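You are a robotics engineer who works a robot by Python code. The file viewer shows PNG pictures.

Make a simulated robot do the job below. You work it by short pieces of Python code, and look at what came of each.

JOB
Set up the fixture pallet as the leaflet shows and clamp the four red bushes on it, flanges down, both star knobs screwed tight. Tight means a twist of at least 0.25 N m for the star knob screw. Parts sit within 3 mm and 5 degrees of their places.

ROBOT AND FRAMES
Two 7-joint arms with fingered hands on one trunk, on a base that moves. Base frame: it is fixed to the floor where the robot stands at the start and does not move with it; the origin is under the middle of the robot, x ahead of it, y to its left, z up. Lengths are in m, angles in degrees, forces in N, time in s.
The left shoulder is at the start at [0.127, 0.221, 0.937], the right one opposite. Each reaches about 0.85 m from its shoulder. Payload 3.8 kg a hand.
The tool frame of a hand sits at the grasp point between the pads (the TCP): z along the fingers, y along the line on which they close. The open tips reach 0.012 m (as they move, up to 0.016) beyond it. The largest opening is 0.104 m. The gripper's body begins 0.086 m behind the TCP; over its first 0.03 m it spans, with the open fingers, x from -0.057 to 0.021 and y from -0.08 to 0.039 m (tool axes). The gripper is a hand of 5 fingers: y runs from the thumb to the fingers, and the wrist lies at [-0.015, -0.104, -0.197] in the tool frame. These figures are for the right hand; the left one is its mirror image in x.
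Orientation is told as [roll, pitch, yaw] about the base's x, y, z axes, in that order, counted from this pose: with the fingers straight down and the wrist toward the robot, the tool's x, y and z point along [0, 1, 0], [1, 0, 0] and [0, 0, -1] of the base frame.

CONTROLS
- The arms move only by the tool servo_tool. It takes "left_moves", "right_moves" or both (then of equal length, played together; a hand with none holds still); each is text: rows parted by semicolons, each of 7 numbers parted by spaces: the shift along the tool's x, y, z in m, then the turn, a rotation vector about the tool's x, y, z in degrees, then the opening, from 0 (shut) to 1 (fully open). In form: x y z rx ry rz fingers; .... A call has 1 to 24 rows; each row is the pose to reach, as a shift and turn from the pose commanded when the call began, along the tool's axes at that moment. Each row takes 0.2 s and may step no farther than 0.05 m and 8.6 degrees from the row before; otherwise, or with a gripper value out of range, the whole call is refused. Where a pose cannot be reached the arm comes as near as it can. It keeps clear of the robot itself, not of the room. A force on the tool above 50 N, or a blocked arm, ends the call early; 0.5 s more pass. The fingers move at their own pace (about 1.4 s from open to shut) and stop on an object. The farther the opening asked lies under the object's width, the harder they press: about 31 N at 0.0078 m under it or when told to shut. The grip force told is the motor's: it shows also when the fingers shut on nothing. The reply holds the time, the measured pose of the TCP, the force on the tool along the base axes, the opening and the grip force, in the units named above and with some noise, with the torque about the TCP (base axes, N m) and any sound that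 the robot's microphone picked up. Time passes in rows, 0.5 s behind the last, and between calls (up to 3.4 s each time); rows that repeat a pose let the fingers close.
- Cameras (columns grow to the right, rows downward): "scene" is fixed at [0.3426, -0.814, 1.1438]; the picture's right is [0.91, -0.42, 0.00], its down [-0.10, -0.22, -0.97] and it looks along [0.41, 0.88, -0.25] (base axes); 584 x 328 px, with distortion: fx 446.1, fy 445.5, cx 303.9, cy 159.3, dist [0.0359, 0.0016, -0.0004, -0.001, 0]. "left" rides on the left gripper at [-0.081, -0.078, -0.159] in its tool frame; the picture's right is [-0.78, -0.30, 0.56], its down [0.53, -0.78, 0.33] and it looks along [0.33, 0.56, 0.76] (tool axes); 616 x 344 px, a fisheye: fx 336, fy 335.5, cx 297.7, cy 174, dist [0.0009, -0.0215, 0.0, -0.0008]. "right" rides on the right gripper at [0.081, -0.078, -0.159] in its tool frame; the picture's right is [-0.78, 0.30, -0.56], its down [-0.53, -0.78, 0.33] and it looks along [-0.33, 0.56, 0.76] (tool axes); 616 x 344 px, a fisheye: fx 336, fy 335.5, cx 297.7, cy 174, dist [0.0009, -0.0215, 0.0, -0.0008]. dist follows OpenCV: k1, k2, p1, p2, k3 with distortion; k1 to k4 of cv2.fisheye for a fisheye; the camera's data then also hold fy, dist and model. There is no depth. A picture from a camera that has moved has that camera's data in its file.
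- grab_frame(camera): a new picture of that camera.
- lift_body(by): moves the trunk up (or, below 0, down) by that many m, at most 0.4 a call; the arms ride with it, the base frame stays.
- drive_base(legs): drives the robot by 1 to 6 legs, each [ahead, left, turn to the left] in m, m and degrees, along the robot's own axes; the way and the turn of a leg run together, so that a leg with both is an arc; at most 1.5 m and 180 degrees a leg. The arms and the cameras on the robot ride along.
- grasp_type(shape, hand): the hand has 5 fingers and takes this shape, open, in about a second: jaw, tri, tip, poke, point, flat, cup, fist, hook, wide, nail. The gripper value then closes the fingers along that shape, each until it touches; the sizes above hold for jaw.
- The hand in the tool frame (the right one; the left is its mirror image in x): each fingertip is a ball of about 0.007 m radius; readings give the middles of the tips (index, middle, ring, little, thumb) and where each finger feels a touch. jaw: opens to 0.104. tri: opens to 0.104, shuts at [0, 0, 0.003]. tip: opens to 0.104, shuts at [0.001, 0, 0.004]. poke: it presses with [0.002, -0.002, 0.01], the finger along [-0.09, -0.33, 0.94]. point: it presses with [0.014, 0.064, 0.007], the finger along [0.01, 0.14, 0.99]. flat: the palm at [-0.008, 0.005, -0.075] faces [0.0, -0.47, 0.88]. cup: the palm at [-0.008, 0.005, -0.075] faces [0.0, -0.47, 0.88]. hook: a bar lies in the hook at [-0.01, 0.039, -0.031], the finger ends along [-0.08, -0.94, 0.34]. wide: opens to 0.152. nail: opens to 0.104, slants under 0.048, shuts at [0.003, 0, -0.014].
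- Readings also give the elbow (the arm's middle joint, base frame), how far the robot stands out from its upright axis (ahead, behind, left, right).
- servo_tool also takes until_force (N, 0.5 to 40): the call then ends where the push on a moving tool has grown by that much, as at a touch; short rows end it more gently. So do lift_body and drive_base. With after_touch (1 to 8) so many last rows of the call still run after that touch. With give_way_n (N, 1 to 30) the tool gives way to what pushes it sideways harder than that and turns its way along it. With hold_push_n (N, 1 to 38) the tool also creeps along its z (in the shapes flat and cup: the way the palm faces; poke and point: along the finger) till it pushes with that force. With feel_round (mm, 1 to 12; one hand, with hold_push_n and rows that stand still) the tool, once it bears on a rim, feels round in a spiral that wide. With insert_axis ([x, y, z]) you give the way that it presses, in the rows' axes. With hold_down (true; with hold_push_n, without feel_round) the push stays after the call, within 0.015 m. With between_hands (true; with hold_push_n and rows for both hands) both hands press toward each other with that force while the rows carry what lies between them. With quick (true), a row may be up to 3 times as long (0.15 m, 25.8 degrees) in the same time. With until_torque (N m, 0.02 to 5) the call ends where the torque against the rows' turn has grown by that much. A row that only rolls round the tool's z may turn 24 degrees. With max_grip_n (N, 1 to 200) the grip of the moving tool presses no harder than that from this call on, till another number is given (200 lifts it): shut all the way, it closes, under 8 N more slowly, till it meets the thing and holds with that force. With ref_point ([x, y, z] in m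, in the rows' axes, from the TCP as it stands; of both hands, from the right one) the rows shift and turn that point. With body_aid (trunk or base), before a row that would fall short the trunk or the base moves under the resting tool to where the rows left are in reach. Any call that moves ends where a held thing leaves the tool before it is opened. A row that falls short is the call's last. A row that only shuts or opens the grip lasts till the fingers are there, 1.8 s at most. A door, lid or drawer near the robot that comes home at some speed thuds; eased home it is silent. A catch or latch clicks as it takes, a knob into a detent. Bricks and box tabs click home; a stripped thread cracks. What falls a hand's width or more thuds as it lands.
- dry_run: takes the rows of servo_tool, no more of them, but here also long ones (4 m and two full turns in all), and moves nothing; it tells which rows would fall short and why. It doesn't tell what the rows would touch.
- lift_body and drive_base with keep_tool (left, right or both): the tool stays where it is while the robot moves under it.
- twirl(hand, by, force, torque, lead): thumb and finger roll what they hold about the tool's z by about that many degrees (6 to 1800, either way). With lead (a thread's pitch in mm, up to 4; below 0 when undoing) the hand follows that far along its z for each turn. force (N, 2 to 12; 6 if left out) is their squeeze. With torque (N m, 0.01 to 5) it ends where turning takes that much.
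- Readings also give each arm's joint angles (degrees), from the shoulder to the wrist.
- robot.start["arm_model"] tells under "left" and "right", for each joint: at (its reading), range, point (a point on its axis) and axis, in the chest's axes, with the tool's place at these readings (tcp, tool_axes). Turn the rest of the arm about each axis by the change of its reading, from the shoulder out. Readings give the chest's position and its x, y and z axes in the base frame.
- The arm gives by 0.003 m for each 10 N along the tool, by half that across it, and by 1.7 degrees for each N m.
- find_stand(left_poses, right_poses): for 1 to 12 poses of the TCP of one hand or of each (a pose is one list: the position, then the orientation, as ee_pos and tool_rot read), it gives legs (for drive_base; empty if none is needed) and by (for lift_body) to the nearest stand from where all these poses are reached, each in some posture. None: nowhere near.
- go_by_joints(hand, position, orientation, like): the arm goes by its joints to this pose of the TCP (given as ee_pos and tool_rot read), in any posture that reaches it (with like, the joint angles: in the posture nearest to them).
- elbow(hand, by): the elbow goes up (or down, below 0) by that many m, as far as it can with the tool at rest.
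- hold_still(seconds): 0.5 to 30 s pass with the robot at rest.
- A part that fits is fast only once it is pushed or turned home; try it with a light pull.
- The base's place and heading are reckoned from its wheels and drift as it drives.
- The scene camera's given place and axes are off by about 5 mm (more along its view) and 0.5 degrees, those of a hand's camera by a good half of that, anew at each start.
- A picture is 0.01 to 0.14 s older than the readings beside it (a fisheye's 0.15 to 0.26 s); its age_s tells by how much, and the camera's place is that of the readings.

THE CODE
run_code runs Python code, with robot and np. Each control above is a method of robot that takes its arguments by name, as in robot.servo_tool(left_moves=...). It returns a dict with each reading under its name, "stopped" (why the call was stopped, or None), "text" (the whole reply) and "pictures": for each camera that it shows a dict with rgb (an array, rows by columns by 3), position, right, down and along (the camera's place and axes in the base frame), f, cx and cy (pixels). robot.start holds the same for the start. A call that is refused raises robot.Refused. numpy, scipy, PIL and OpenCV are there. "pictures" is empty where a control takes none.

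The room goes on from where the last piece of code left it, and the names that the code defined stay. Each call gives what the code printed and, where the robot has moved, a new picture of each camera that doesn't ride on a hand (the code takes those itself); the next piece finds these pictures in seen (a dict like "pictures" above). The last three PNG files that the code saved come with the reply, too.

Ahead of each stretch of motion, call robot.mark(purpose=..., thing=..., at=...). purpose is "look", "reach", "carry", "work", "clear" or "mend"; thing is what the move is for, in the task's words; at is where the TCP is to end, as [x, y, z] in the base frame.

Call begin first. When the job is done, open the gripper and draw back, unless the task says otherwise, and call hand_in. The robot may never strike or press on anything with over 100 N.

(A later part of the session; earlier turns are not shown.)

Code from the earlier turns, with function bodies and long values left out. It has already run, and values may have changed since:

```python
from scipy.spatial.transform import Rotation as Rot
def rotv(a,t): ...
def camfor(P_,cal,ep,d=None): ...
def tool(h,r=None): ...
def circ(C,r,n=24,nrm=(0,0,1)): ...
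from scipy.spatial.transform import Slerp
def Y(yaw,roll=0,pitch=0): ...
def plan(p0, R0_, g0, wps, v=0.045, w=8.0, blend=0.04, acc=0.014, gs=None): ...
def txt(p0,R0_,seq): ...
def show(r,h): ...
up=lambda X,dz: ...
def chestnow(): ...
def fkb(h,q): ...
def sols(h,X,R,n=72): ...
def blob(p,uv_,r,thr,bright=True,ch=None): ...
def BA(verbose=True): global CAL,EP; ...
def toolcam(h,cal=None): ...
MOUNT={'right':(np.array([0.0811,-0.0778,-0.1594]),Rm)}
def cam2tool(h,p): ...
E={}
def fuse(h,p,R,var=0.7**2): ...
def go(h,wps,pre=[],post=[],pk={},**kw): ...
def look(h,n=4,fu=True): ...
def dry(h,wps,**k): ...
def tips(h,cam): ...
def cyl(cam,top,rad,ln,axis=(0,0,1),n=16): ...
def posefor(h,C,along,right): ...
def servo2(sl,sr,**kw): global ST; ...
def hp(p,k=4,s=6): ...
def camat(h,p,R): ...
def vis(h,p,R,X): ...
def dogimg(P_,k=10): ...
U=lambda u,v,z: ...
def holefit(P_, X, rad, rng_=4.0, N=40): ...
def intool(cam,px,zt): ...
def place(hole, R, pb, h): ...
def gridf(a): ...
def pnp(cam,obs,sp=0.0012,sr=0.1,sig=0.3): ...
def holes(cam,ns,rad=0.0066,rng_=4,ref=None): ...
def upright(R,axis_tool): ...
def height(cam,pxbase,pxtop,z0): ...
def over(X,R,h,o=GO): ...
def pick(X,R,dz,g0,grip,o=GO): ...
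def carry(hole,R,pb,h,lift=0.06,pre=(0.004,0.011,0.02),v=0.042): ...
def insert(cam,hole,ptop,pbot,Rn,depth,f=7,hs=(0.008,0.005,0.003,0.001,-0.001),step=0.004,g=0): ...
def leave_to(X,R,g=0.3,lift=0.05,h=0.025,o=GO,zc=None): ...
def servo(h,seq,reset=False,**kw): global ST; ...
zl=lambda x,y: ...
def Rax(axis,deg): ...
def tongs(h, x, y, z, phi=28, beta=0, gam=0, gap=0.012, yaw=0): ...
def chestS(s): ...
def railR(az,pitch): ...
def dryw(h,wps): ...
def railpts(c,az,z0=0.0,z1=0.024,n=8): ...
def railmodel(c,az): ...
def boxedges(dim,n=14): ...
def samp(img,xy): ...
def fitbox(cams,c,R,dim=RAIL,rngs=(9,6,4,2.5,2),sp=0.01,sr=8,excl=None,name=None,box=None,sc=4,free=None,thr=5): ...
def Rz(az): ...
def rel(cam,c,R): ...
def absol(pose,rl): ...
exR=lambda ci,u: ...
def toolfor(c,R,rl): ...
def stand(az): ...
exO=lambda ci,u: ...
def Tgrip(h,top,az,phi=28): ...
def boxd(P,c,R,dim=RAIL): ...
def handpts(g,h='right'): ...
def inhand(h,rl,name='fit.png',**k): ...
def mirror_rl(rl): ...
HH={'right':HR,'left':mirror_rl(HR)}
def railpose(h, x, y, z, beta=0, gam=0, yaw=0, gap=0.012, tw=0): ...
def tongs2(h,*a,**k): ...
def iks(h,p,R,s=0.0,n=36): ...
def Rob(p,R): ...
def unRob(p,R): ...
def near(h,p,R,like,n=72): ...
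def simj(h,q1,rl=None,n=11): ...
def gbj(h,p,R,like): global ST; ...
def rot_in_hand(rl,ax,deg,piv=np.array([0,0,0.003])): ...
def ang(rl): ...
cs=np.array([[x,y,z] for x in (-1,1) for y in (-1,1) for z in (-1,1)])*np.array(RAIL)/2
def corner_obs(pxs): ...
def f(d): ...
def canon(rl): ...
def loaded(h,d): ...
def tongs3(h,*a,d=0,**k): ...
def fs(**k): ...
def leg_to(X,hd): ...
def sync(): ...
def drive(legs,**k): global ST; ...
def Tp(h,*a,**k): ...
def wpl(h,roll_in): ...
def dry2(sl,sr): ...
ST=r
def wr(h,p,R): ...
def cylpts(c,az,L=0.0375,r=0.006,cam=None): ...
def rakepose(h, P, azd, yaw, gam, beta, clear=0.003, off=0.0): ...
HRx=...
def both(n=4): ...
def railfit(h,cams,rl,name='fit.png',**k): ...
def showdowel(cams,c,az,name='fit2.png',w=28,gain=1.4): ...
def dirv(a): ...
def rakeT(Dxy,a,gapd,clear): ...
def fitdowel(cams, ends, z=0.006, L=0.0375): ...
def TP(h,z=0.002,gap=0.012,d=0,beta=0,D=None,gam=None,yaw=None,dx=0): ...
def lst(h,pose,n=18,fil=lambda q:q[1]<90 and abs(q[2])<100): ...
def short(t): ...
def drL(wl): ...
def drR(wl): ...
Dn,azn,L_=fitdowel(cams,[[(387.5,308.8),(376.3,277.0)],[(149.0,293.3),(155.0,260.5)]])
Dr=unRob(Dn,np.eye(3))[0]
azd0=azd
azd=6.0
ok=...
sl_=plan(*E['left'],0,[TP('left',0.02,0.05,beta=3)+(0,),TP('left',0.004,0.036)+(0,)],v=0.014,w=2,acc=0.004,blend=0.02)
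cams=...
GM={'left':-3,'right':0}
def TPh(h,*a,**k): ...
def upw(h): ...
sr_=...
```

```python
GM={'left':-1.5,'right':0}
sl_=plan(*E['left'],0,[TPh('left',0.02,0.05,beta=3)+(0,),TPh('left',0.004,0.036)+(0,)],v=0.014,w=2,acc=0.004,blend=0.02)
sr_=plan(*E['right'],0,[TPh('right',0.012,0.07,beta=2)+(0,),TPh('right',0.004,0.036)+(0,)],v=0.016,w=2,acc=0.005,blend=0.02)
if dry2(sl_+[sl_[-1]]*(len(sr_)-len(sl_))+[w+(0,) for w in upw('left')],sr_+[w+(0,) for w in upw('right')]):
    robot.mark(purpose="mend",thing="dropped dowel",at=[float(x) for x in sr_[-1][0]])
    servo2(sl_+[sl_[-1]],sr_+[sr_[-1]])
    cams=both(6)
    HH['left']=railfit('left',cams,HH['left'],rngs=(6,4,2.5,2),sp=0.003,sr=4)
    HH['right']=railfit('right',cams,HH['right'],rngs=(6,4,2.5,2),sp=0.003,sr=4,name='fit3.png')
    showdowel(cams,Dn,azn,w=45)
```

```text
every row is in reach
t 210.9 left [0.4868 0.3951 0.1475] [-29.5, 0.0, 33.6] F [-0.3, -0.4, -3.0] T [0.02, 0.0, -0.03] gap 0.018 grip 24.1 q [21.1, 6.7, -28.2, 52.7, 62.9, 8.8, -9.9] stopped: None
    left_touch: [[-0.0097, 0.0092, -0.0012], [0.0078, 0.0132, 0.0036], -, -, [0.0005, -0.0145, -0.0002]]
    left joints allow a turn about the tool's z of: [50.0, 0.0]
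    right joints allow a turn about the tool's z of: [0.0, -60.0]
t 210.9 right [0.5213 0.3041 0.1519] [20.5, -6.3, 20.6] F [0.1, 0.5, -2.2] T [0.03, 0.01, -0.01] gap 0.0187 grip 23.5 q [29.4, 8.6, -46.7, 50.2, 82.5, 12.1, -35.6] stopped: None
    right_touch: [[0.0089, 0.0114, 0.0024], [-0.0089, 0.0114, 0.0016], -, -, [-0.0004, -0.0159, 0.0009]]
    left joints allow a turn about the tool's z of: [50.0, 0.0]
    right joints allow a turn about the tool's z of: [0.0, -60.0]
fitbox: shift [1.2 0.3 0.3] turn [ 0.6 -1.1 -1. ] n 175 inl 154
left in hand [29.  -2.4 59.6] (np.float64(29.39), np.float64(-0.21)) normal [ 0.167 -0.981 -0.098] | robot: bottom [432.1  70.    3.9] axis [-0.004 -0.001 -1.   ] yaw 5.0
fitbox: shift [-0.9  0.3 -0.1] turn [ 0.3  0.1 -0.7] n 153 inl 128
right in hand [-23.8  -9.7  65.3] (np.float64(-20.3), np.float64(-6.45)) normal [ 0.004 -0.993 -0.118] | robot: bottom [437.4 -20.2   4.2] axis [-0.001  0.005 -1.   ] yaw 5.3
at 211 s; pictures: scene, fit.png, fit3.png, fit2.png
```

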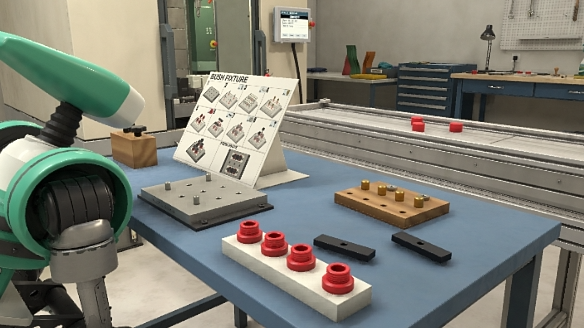

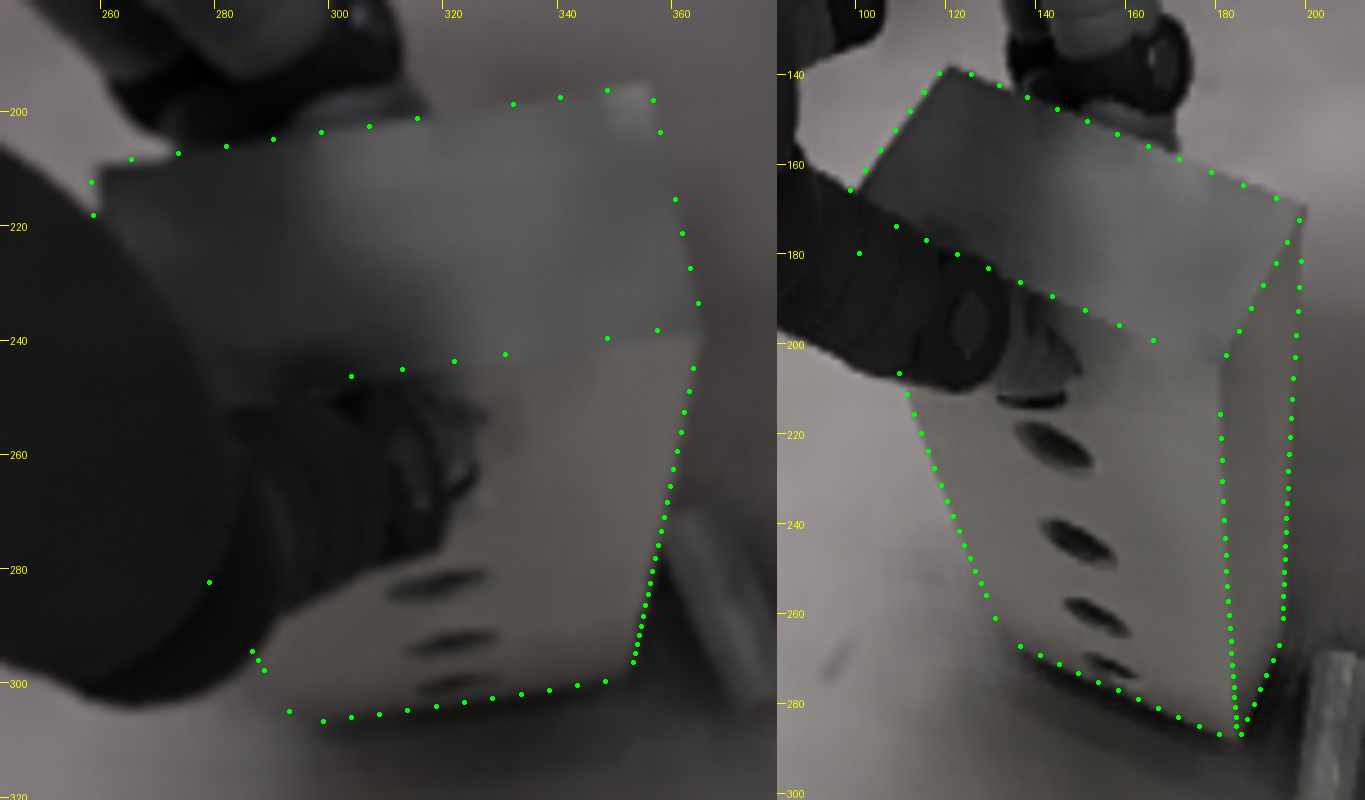

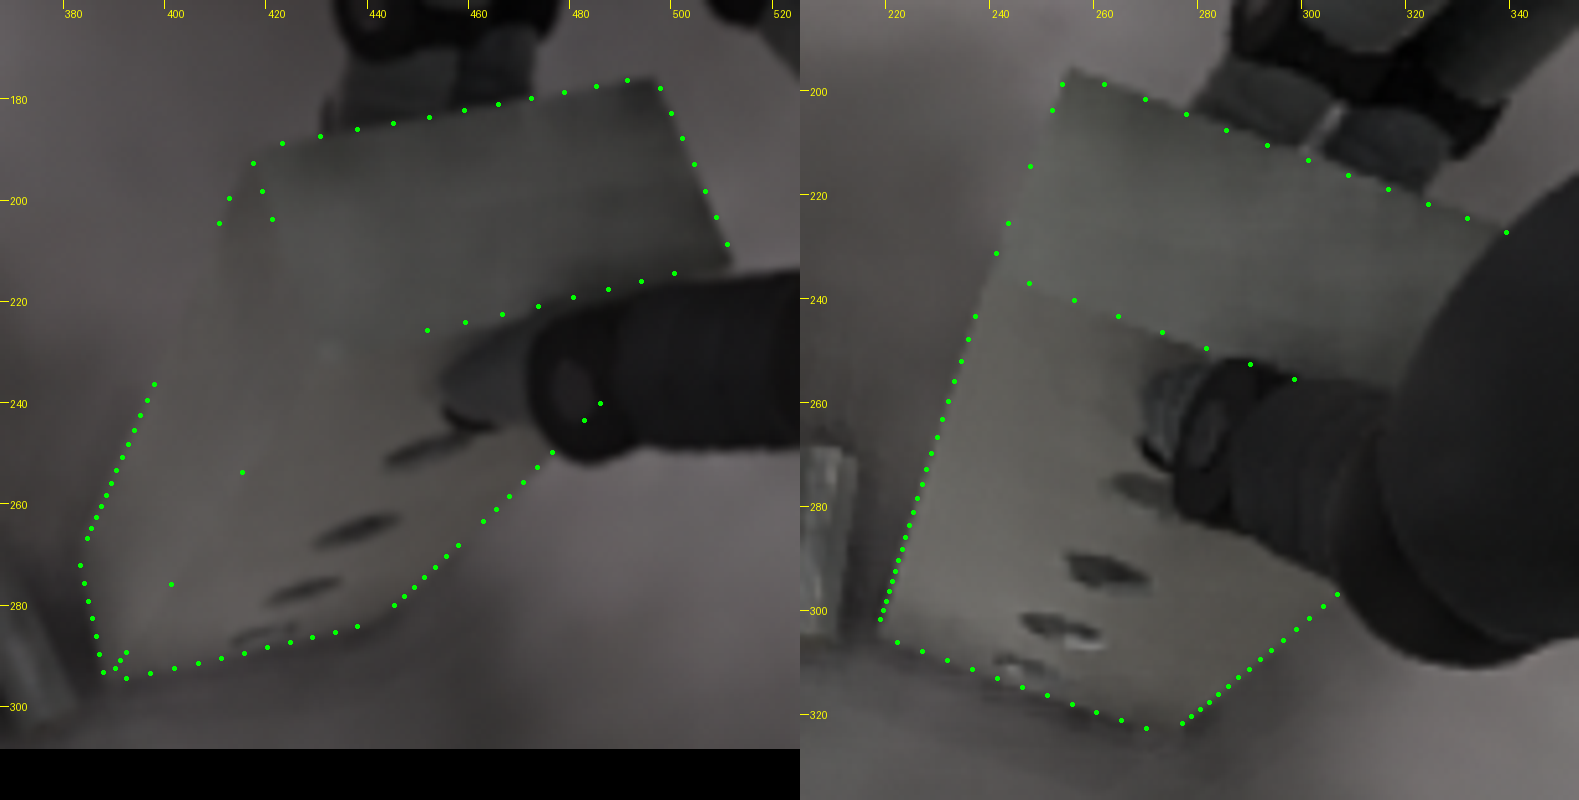

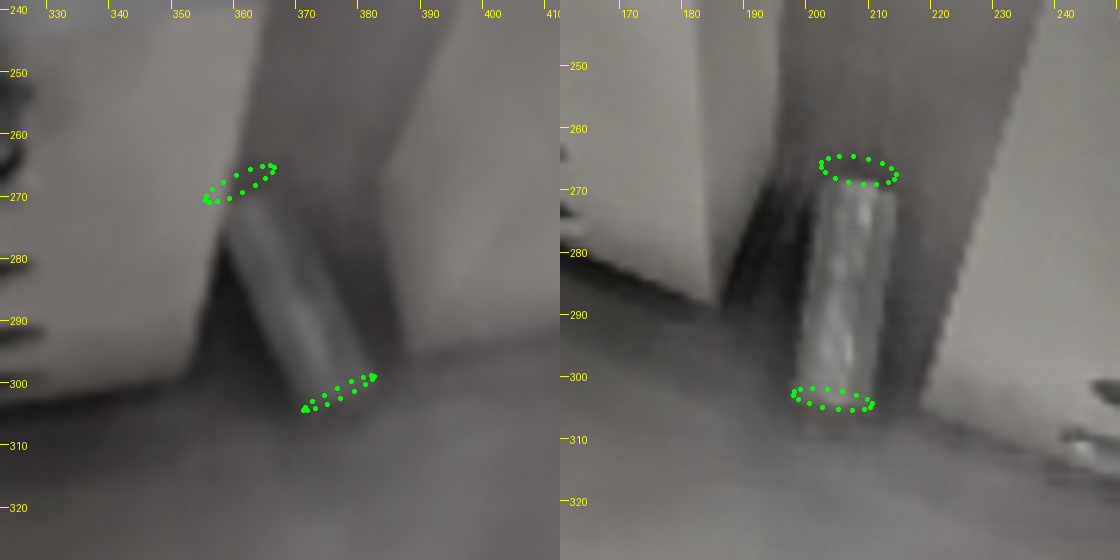

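```python
Dr[:2]-=0.0015*dirv(azd0); Dn=Rob(Dr,np.eye(3))[0]
def mf():
    return [np.array(ST.get(h+'_mean force',[np.nan]*3)) for h in ('left','right')]
zs=[0.002,0.0,-0.0015,-0.0015,-0.0015,-0.0015,-0.0015]
sl_=[TPh('left',z,0.032)+(0,) for z in zs]; sr_=[TPh('right',z,0.032)+(0,) for z in zs]
print([ (s[-1][0]-E[h][0]).round(4) for h,s in (('left',sl_),('right',sr_))])
servo2(sl_,sr_); print(mf())
```

```text
[array([-0.0002, -0.0023, -0.0055]), array([-0.0007,  0.001 , -0.0057])]
t 212.6 left [0.4868 0.3931 0.1447] [-28.9, 1.0, 34.6] F [-1.6, 2.1, 5.8] T [-0.07, 0.07, -0.03] gap 0.0196 grip 23.6 q [20.8, 4.4, -24.7, 51.9, 63.1, 7.4, -13.1] stopped: None
    left_mean force: [-1.33, 1.13, 4.78]
    left_touch: [[-0.0098, 0.0105, 0.0017], [0.0123, 0.0118, 0.0014], -, -, [0.0009, -0.0145, -0.0002]]
    left joints allow a turn about the tool's z of: [50.0, 0.0]
    right joints allow a turn about the tool's z of: [0.0, -50.0]
t 212.6 right [0.5207 0.3038 0.1484] [20.6, -6.3, 21.2] F [0.8, 0.6, -1.8] T [-0.04, 0.05, -0.01] gap 0.0186 grip 24.2 q [31.7, 8.6, -50.7, 47.0, 79.5, 13.5, -29.0] stopped: None
    right_mean force: [-0.07, -0.05, -2.08]
    right_touch: [[0.0067, 0.0105, 0.0014], [-0.0088, 0.0113, 0.0023], -, -, [0.0, -0.0161, 0.0019]]
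    left joints allow a turn about the tool's z of: [50.0, 0.0]
    right joints allow a turn about the tool's z of: [0.0, -50.0]
[array([-1.33,  1.13,  4.78]), array([-0.07, -0.05, -2.08])]
at 213 s; pictures: scene
```

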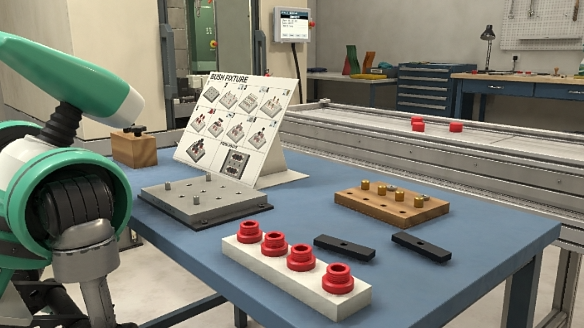

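```python
def relseq(h,dzs): p,R=E[h]; return [(up(p,z),R,0) for z in dzs]
servo2(relseq('left',[0.0025]*5),relseq('right',[-0.0025]*5)); print(mf())
cams=both(6)
HH['left']=railfit('left',cams,HH['left'],rngs=(6,4,2.5,2),sp=0.003,sr=4)
HH['right']=railfit('right',cams,HH['right'],rngs=(6,4,2.5,2),sp=0.003,sr=4,name='fit3.png')
showdowel(cams,Dn,azn,w=45)
```

```text
t 214.4 left [0.4867 0.3921 0.1459] [-28.9, 1.1, 34.6] F [0.4, 0.2, -0.3] T [0.02, 0.02, -0.04] gap 0.0195 grip 24.2 q [20.5, 4.3, -24.3, 52.2, 63.0, 7.3, -13.4] stopped: None
    left_mean force: [-0.07, -0.02, -1.88]
    left_touch: [[-0.0084, 0.0098, 0.0024], [0.0143, 0.0122, 0.0021], -, -, [0.0024, -0.0161, -0.0005]]
    left joints allow a turn about the tool's z of: [50.0, 0.0]
    right joints allow a turn about the tool's z of: [0.0, -50.0]
t 214.4 right [0.521  0.3044 0.147 ] [20.5, -6.4, 21.2] F [-1.0, -1.6, 5.3] T [-0.03, 0.15, -0.04] gap 0.0184 grip 23.7 q [32.1, 8.5, -51.2, 46.4, 79.0, 13.8, -28.2] stopped: None
    right_mean force: [-1.39, -1.09, 5.72]
    right_touch: [[0.0086, 0.0106, 0.0029], [-0.009, 0.0112, 0.0024], -, -, [-0.0008, -0.017, 0.004]]
    left joints allow a turn about the tool's z of: [50.0, 0.0]
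    right joints allow a turn about the tool's z of: [0.0, -50.0]
[array([-0.07, -0.02, -1.88]), array([-1.39, -1.09,  5.72])]
fitbox: shift [-4.5 -0.  -0.8] turn [-1.   2.7  5.1] n 172 inl 149
left in hand [31.7 -6.1 59.1] (np.float64(29.85), np.float64(-3.08)) normal [ 0.066 -0.993 -0.1  ] | robot: bottom [420.4  69.2   0.5] axis [-0.074 -0.006 -0.997] yaw 11.1
fitbox: shift [-0.4 -0.3  0.8] turn [-0.4  0.4 -1.4] n 175 inl 158
right in hand [-23.6 -10.   64.4] (np.float64(-20.54), np.float64(-7.0)) normal [ 0.031 -0.992 -0.119] | robot: bottom [436.3 -20.3  -1. ] axis [-0.01  -0.001 -1.   ] yaw 4.5
at 214 s; pictures: scene, fit.png, fit3.png, fit2.png
```

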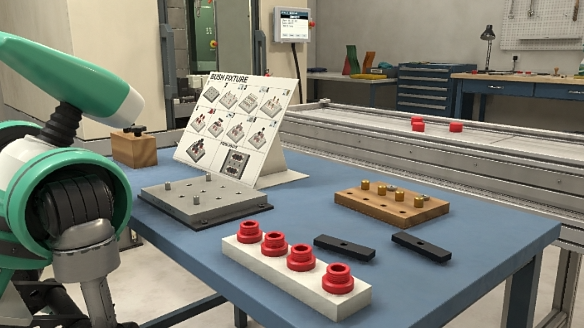

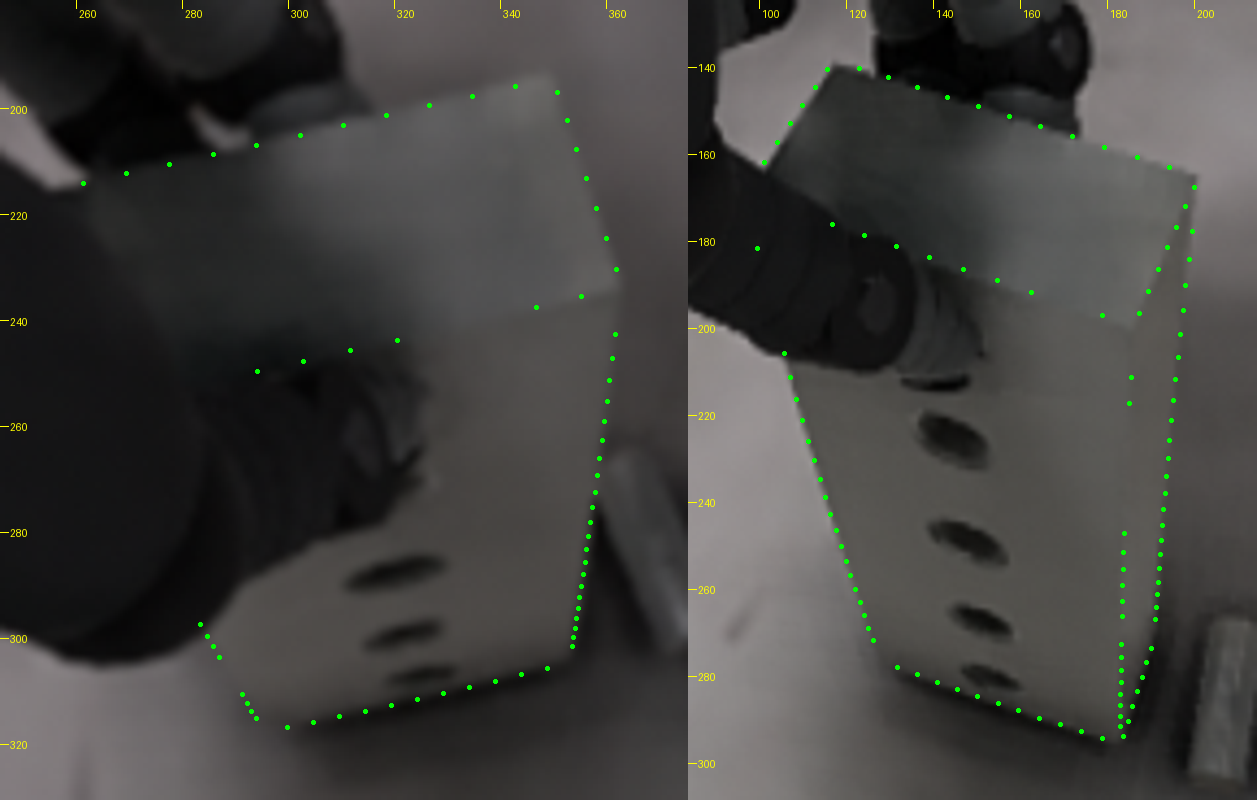

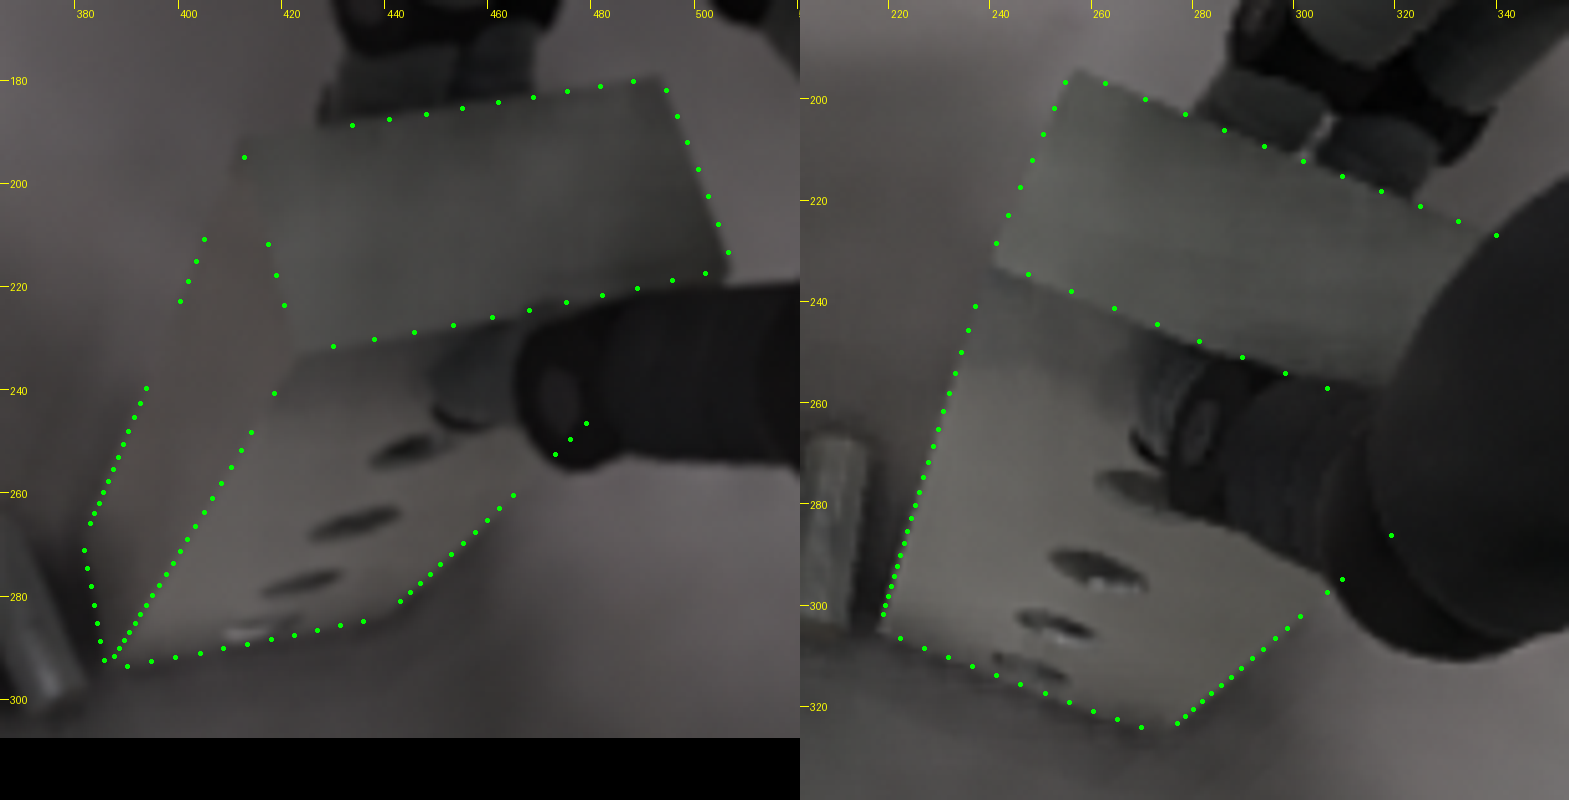

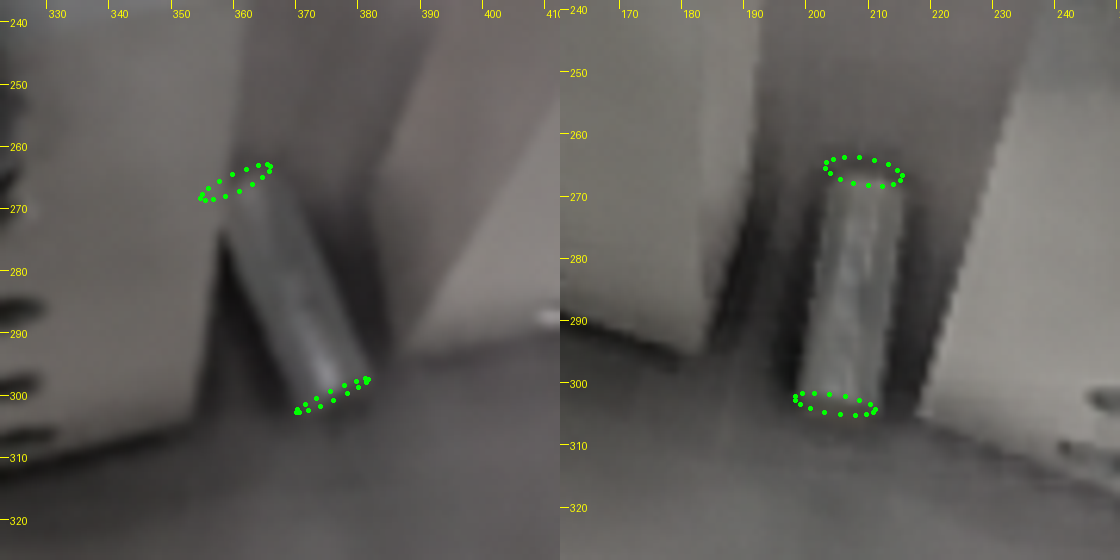

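```python
azd=8.0; GM={'left':-1,'right':0}
def lowc(h):
    c,R=absol(E[h],HH[h]); return (c+cs@R.T)[:,2].min()
ZF={'left':lowc('left'),'right':lowc('right')+0.0025}; print(ZF)
def TPf(h,z=0,*a,**k): return TPh(h,ZF[h]+z+0.013*abs(np.sin(np.radians(GM[h]))),*a,**k)
gaps=[0.032,0.031,0.027,0.023,0.019,0.016,0.013,0.0105,0.009,0.009]
S={}
for h in ('left','right'):
    t0=TPf(h,0.0012,gaps[0]); sl=Slerp([0,1],Rot.from_matrix([E[h][1],t0[1]]))
    S[h]=[(E[h][0]*0.5+t0[0]*0.5+np.array([0,0,0.001 if h=='left' else 0.002]),sl(0.5).as_matrix(),0)]+[TPf(h,0.0012 if i<3 else 0.0006,g)+(0,) for i,g in enumerate(gaps)]
    print(h,((t0[0]-E[h][0])*1000).round(1))
if dry2(S['left']+[w+(0,) for w in upw('left')[2:]],S['right']+[w+(0,) for w in upw('right')[2:]]):
    robot.mark(purpose="mend",thing="dropped dowel",at=[float(x) for x in S['right'][-1][0]])
    servo2(S['left'],S['right']); print(mf())
    cams=both(6)
    HH['left']=railfit('left',cams,HH['left'],rngs=(6,4,2.5,2),sp=0.003,sr=4)
    HH['right']=railfit('right',cams,HH['right'],rngs=(6,4,2.5,2),sp=0.003,sr=4,name='fit3.png')
    showdowel(cams,Dn,azd+17.4,w=45,gain=1.8)
```

```text
{'left': np.float64(-0.000668088327410471), 'right': np.float64(0.00140643327751584)}
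left [-1.2 -2.8  0.7]
right [0.7 0.9 3.6]
every row is in reach
t 216.9 left [0.4889 0.3797 0.1465] [-29.6, -1.8, 31.3] F [-1.0, 2.2, 6.4] T [0.02, 0.22, -0.04] gap 0.0183 grip 24.4 q [23.6, 7.5, -34.8, 49.7, 61.1, 12.8, -5.1] stopped: None
    left_touch: [[-0.0085, 0.008, -0.0005], [0.0067, 0.0129, 0.0029], -, -, [0.0032, -0.0149, 0.0016]]
    left joints allow a turn about the tool's z of: [40.0, 0.0]
    right joints allow a turn about the tool's z of: [0.0, -40.0]
t 216.9 right [0.5174 0.3142 0.1485] [20.2, -6.8, 24.6] F [1.2, -0.8, 6.8] T [-0.21, 0.12, 0.08] gap 0.0187 grip 24.1 q [33.2, 8.3, -52.9, 46.2, 77.1, 12.5, -27.6] stopped: None
    right_touch: [[0.0073, 0.0106, 0.003], [-0.0088, 0.0124, 0.0027], -, -, [-0.0036, -0.0158, 0.0031]]
    left joints allow a turn about the tool's z of: [40.0, 0.0]
    right joints allow a turn about the tool's z of: [0.0, -40.0]
[array([nan, nan, nan]), array([nan, nan, nan])]
fitbox: shift [0.1 4.1 3. ] turn [ 4.3 -0.2 -9.6] n 144 inl 114
left in hand [33.3 -3.8 54.9] (np.float64(33.34), np.float64(-0.34)) normal [ 0.224 -0.962 -0.154] | robot: bottom [430.9  66.6   4. ] axis [ 0.011  0.07  -0.997] yaw -1.7
fitbox: shift [-1.3  0.5  2.3] turn [ 0.7 -0.2  6.3] n 143 inl 85
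right in hand [-21.8 -10.7  62.5] (np.float64(-20.01), np.float64(-6.5)) normal [-0.075 -0.986 -0.147] | robot: bottom [437.5  -8.1   4.2] axis [ 0.007  0.006 -1.   ] yaw 14.3
at 217 s; pictures: scene, fit.png, fit3.png, fit2.png
```

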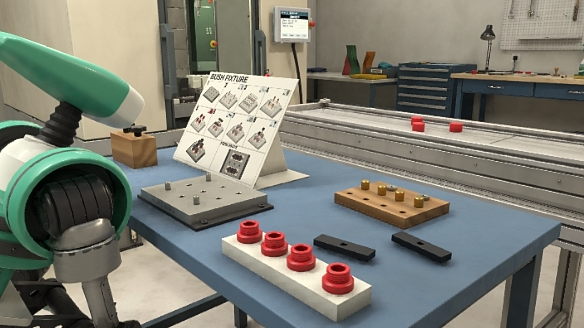

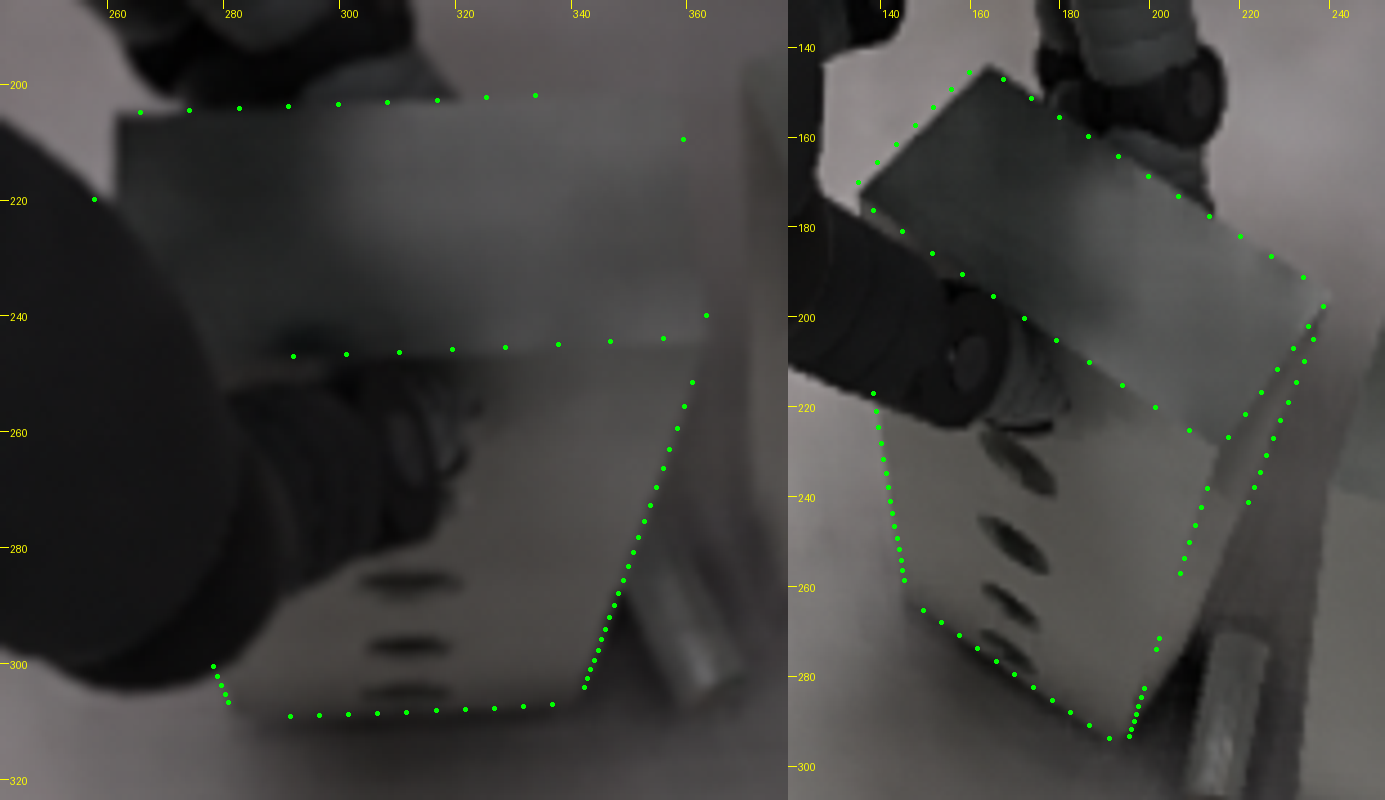

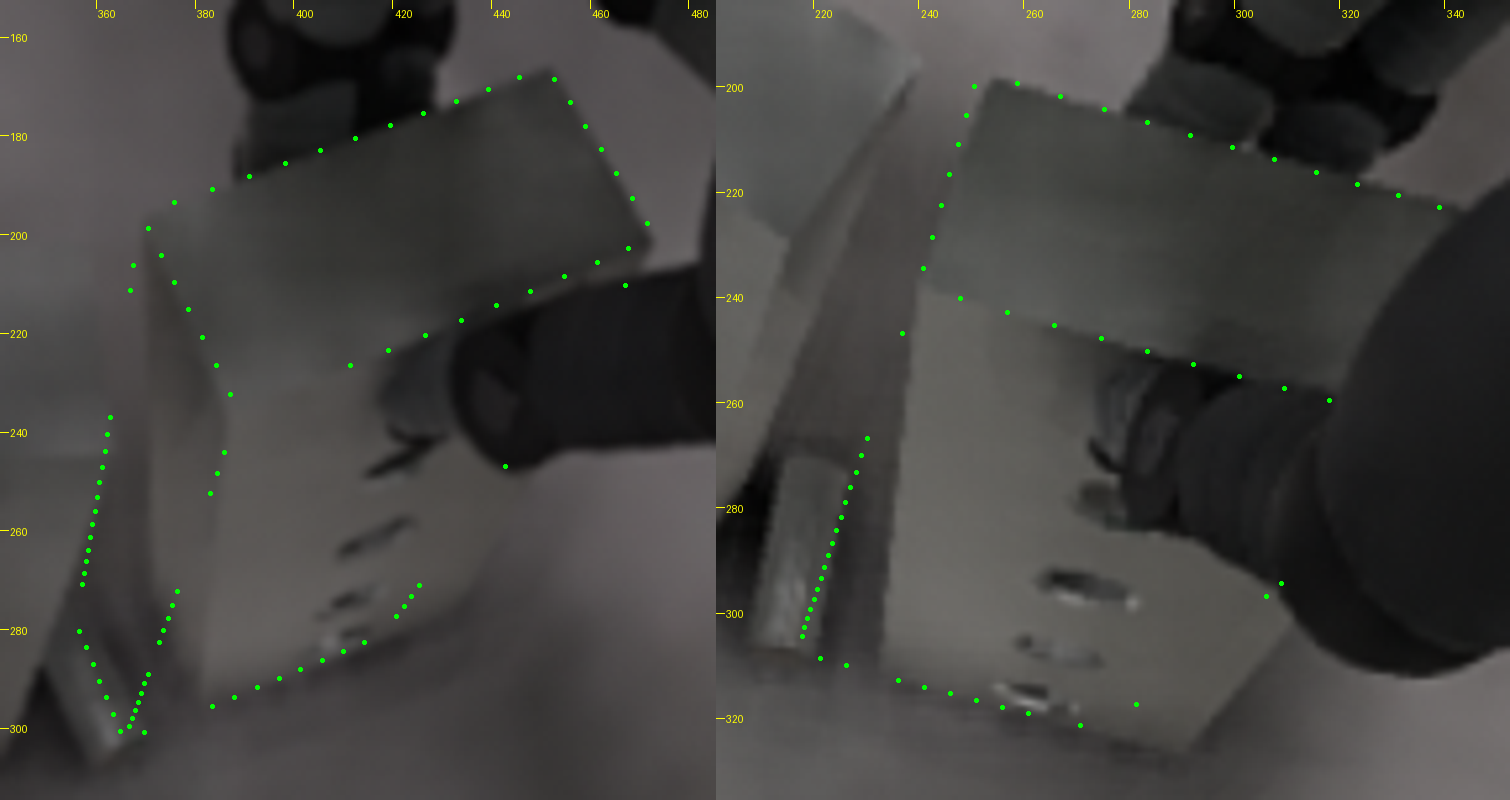

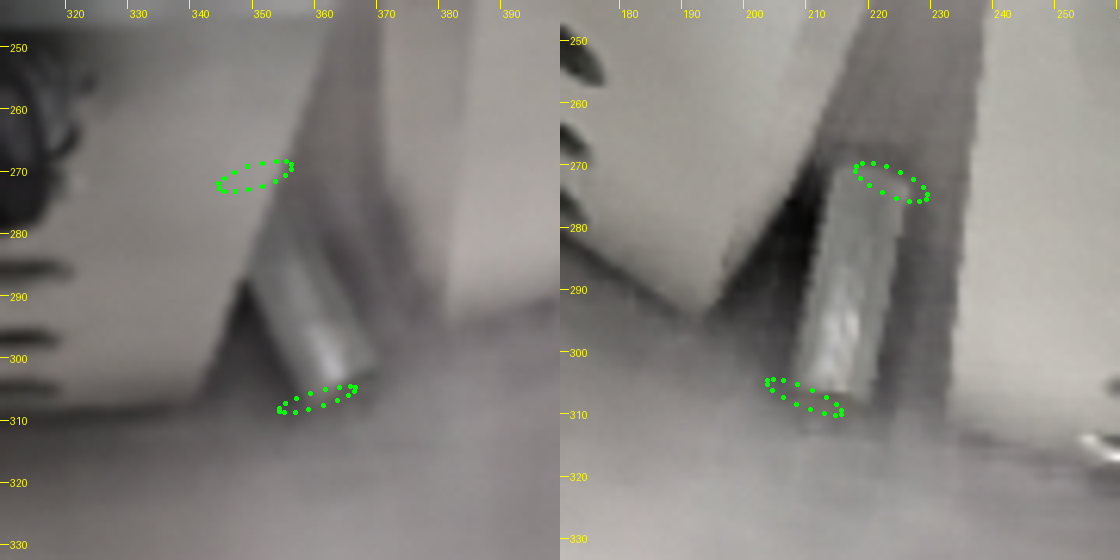

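```python
HH['right']=rot_in_hand((np.array([-0.0238,-0.0097,0.0643]),HH['right'][1]),[0,1,0],0)
HRok=canon((np.array([-0.0240,-0.0097,0.0643]),None or rot_in_hand(HRx,[0,1,0],1.0)[1]))
lat=np.r_[dirv(azd+17.4+90),0]
S={}
for h,s in (('left',1),('right',-1)):
    p,R=E[h]; S[h]=[(p+s*lat*a+np.array([0,0,z]),R,0) for a,z in ((0.003,0.0),(0.007,0.0003),(0.0095,0.001),(0.0095,0.002),(0.0095,0.002),(0.0095,0.002),(0.0095,0.002))]
servo2(S['left'],S['right']); print(mf())
cams=both(6)
HH['left']=railfit('left',cams,rot_in_hand((HH['left'][0]+np.array([0,0,0.003]),HH['left'][1]),[0,1,0],-3),rngs=(7,5,3,2.5,2),sp=0.003,sr=4)
HH['right']=railfit('right',cams,HRok,rngs=(6,4,2.5,2),sp=0.003,sr=4,name='fit3.png')
showdowel(cams,Dn,azd0+17.4,w=45,gain=1.8)
```

```text
t 218.4 left [0.4852 0.3874 0.1461] [-29.5, -2.0, 31.4] F [0.3, -0.4, -2.5] T [0.02, -0.04, 0.02] gap 0.0194 grip 23.6 q [23.2, 9.1, -35.5, 50.7, 60.9, 13.1, -3.7] stopped: None
    left_mean force: [0.66, -0.08, -3.03]
    left_touch: [[-0.0099, 0.0107, 0.0008], [0.0115, 0.0121, 0.0025], -, -, [0.0001, -0.0149, -0.0001]]
    left joints allow a turn about the tool's z of: [40.0, 0.0]
    right joints allow a turn about the tool's z of: [0.0, -50.0]
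t 218.4 right [0.521  0.3082 0.1495] [20.2, -6.9, 24.5] F [0.1, -0.3, -2.0] T [0.0, 0.01, 0.01] gap 0.0183 grip 24.3 q [32.8, 9.8, -52.9, 47.6, 76.8, 12.3, -26.9] stopped: None
    right_mean force: [-0.07, -0.06, -2.34]
    right_touch: [[0.0068, 0.0114, 0.0017], [-0.0085, 0.011, 0.0019], -, -, [-0.0012, -0.0157, 0.0015]]
    left joints allow a turn about the tool's z of: [40.0, 0.0]
    right joints allow a turn about the tool's z of: [0.0, -50.0]
[array([ 0.66, -0.08, -3.03]), array([-0.07, -0.06, -2.34])]
fitbox: shift [-2.4 -0.7  0.8] turn [-1.2  2.9  9.9] n 176 inl 152
left in hand [30.5 -6.2 58.5] (np.float64(30.81), np.float64(-3.64)) normal [ 0.056 -0.993 -0.107] | robot: bottom [425.   67.    2.7] axis [-0.032  0.014 -0.999] yaw 8.1
fitbox: shift [ 0.8 -2.1 -0.5] turn [-1.5 -0.2 -1.8] n 170 inl 135
right in hand [-26.2  -9.9  64. ] (np.float64(-22.27), np.float64(-6.48)) normal [-0.001 -0.992 -0.122] | robot: bottom [440.2 -23.1   2.4] axis [ 0.012 -0.033 -0.999] yaw 9.7
at 218 s; pictures: scene, fit.png, fit3.png, fit2.png
```

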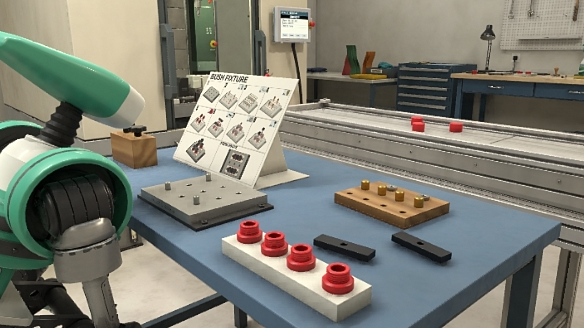

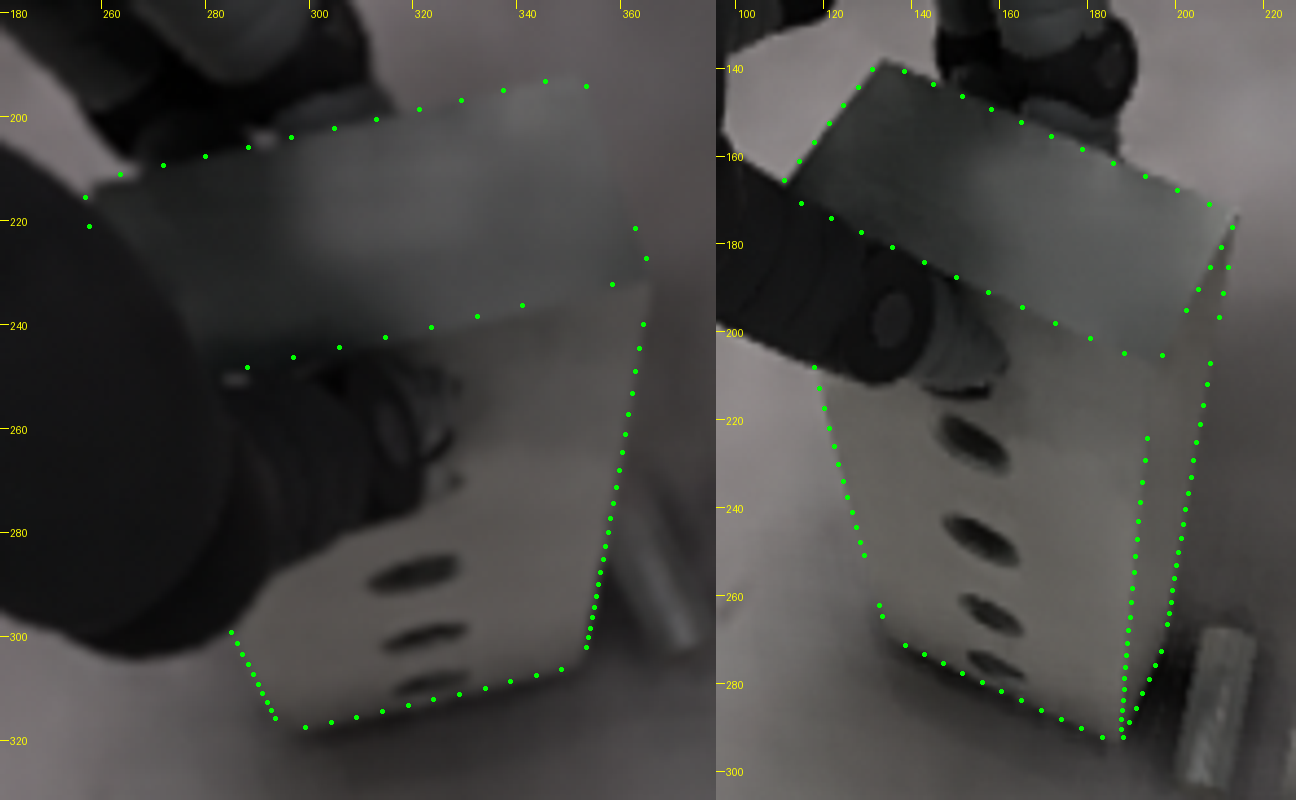

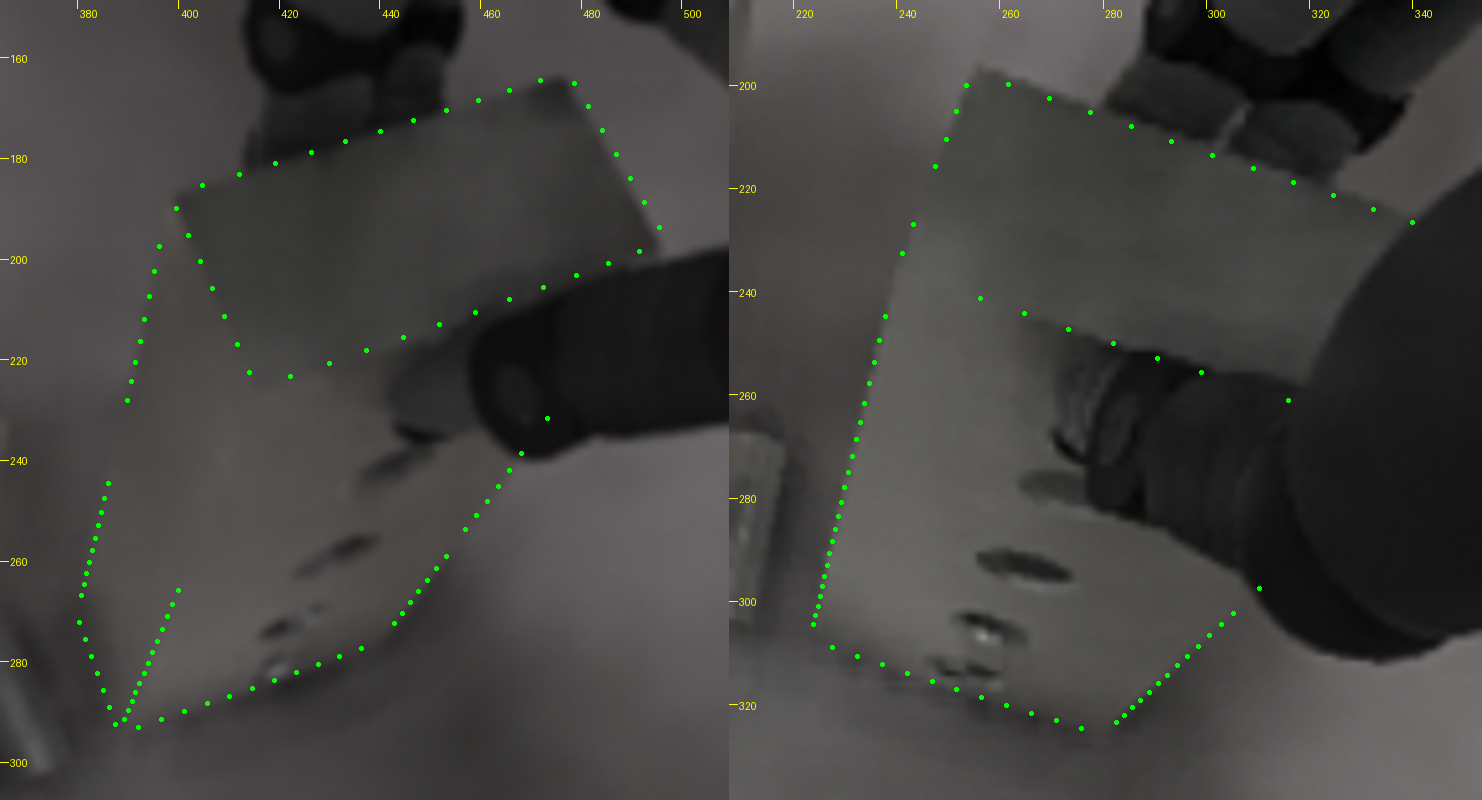

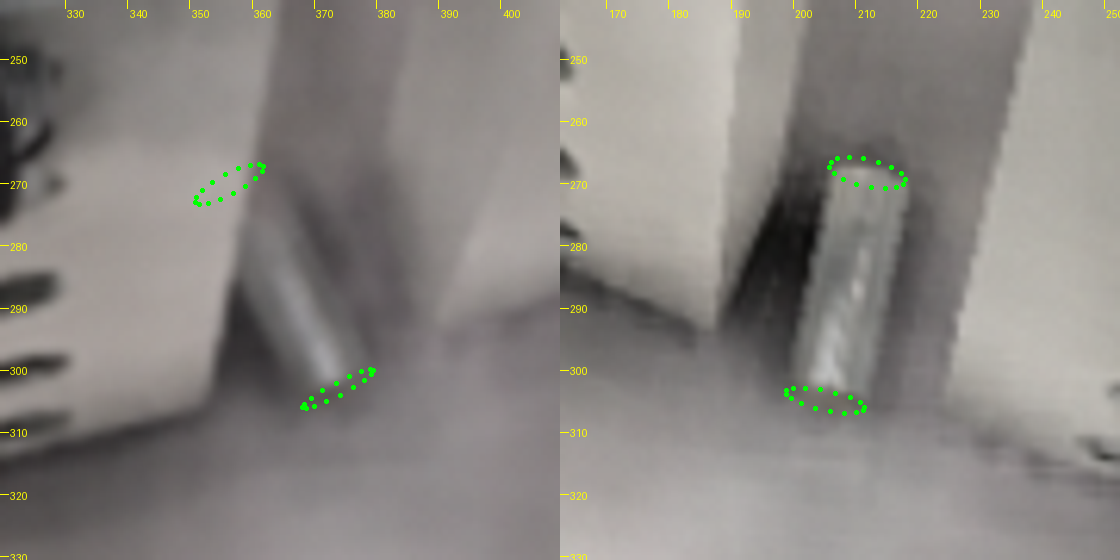

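```python
GM={'left':0,'right':0}; FL={'left':-0.0007,'right':-0.0011}
def TPf(h,z=0,*a,**k): return TPh(h,FL[h]+z,*a,**k)
prof=[(0.031,0,1),(0.027,0,1),(0.023,0,1),(0.019,0,1),(0.016,0,1),(0.0135,0.5,1),(0.012,2,0.7),(0.012,4,0.3),(0.012,6,0),(0.012,6,0),(0.012,6,0)]
S={}
for h in ('left','right'):
    t0=TPf(h,0.003,0.032,beta=1); sl=Slerp([0,1],Rot.from_matrix([E[h][1],t0[1]]))
    S[h]=[(E[h][0]*0.5+t0[0]*0.5,sl(0.5).as_matrix(),0)]+[TPf(h,0.003,g,d=d_,beta=b)+(0,) for g,d_,b in prof]
    print(h,((t0[0]-E[h][0])*1000).round(1))
if dry2(S['left']+[w+(0,) for w in upw('left')[3:]],S['right']+[w+(0,) for w in upw('right')[3:]]):
    servo2(S['left'],S['right']); print(mf())
    cams=both(6)
    HLd=railfit('left',cams,loaded('left',5),rngs=(7,5,3,2.5,2),sp=0.003,sr=4)
    HRd=railfit('right',cams,loaded('right',5),rngs=(6,4,2.5,2),sp=0.003,sr=4,name='fit3.png')
    showdowel(cams,Dn,azd+17.4,w=45,gain=1.8)
```

```text
left [-4.9  3.7 -1. ]
right [ 1.9 -3.6 -0.9]
every row is in reach
t 221.4 left [0.4871 0.3806 0.1467] [-37.1, -3.6, 31.5] F [-0.3, 0.1, -3.0] T [0.08, 0.03, 0.04] gap 0.019 grip 24.5 q [30.8, 12.4, -54.0, 41.4, 54.8, 25.0, 22.9] stopped: None
    left_mean force: [-0.38, 0.73, -2.63]
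    left_touch: [[-0.01, 0.0103, 0.0021], [0.0078, 0.0122, 0.0022], -, -, [-0.0001, -0.015, -0.0013]]
    left joints allow a turn about the tool's z of: [20.0, -10.0]
    right joints allow a turn about the tool's z of: [10.0, -20.0]
t 221.4 right [0.5174 0.3146 0.1477] [28.2, -6.5, 22.9] F [0.3, -1.4, -2.7] T [-0.05, 0.0, 0.0] gap 0.0186 grip 24.0 q [41.1, 11.4, -72.0, 40.4, 67.2, 19.8, 6.6] stopped: None
    right_mean force: [0.43, -0.73, -2.53]
    right_touch: [[0.0077, 0.0107, 0.0029], [-0.0104, 0.0104, 0.0031], -, -, [-0.0006, -0.0158, 0.0022]]
    left joints allow a turn about the tool's z of: [20.0, -10.0]
    right joints allow a turn about the tool's z of: [10.0, -20.0]
[array([-0.38,  0.73, -2.63]), array([ 0.43, -0.73, -2.53])]
fitbox: shift [1.4 0.1 0.6] turn [ 0.9 -1.8 -3.4] n 174 inl 132
left in hand [34.4 -4.9 55.5] (np.float64(35.64), np.float64(-1.73)) normal [ 0.115 -0.986 -0.119] | robot: bottom [432.6  54.5   3. ] axis [ 0.038 -0.015 -0.999] yaw 4.6
fitbox: shift [-0.  -2.5  0.9] turn [-1.6 -0.8 -2.7] n 165 inl 117
right in hand [-33.  -10.8  59.5] (np.float64(-29.06), np.float64(-6.32)) normal [ 0.05  -0.994 -0.098] | robot: bottom [436.7 -12.1   1.9] axis [ 0.006 -0.013 -1.   ] yaw 5.5
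at 221 s; pictures: scene, fit.png, fit3.png, fit2.png
```

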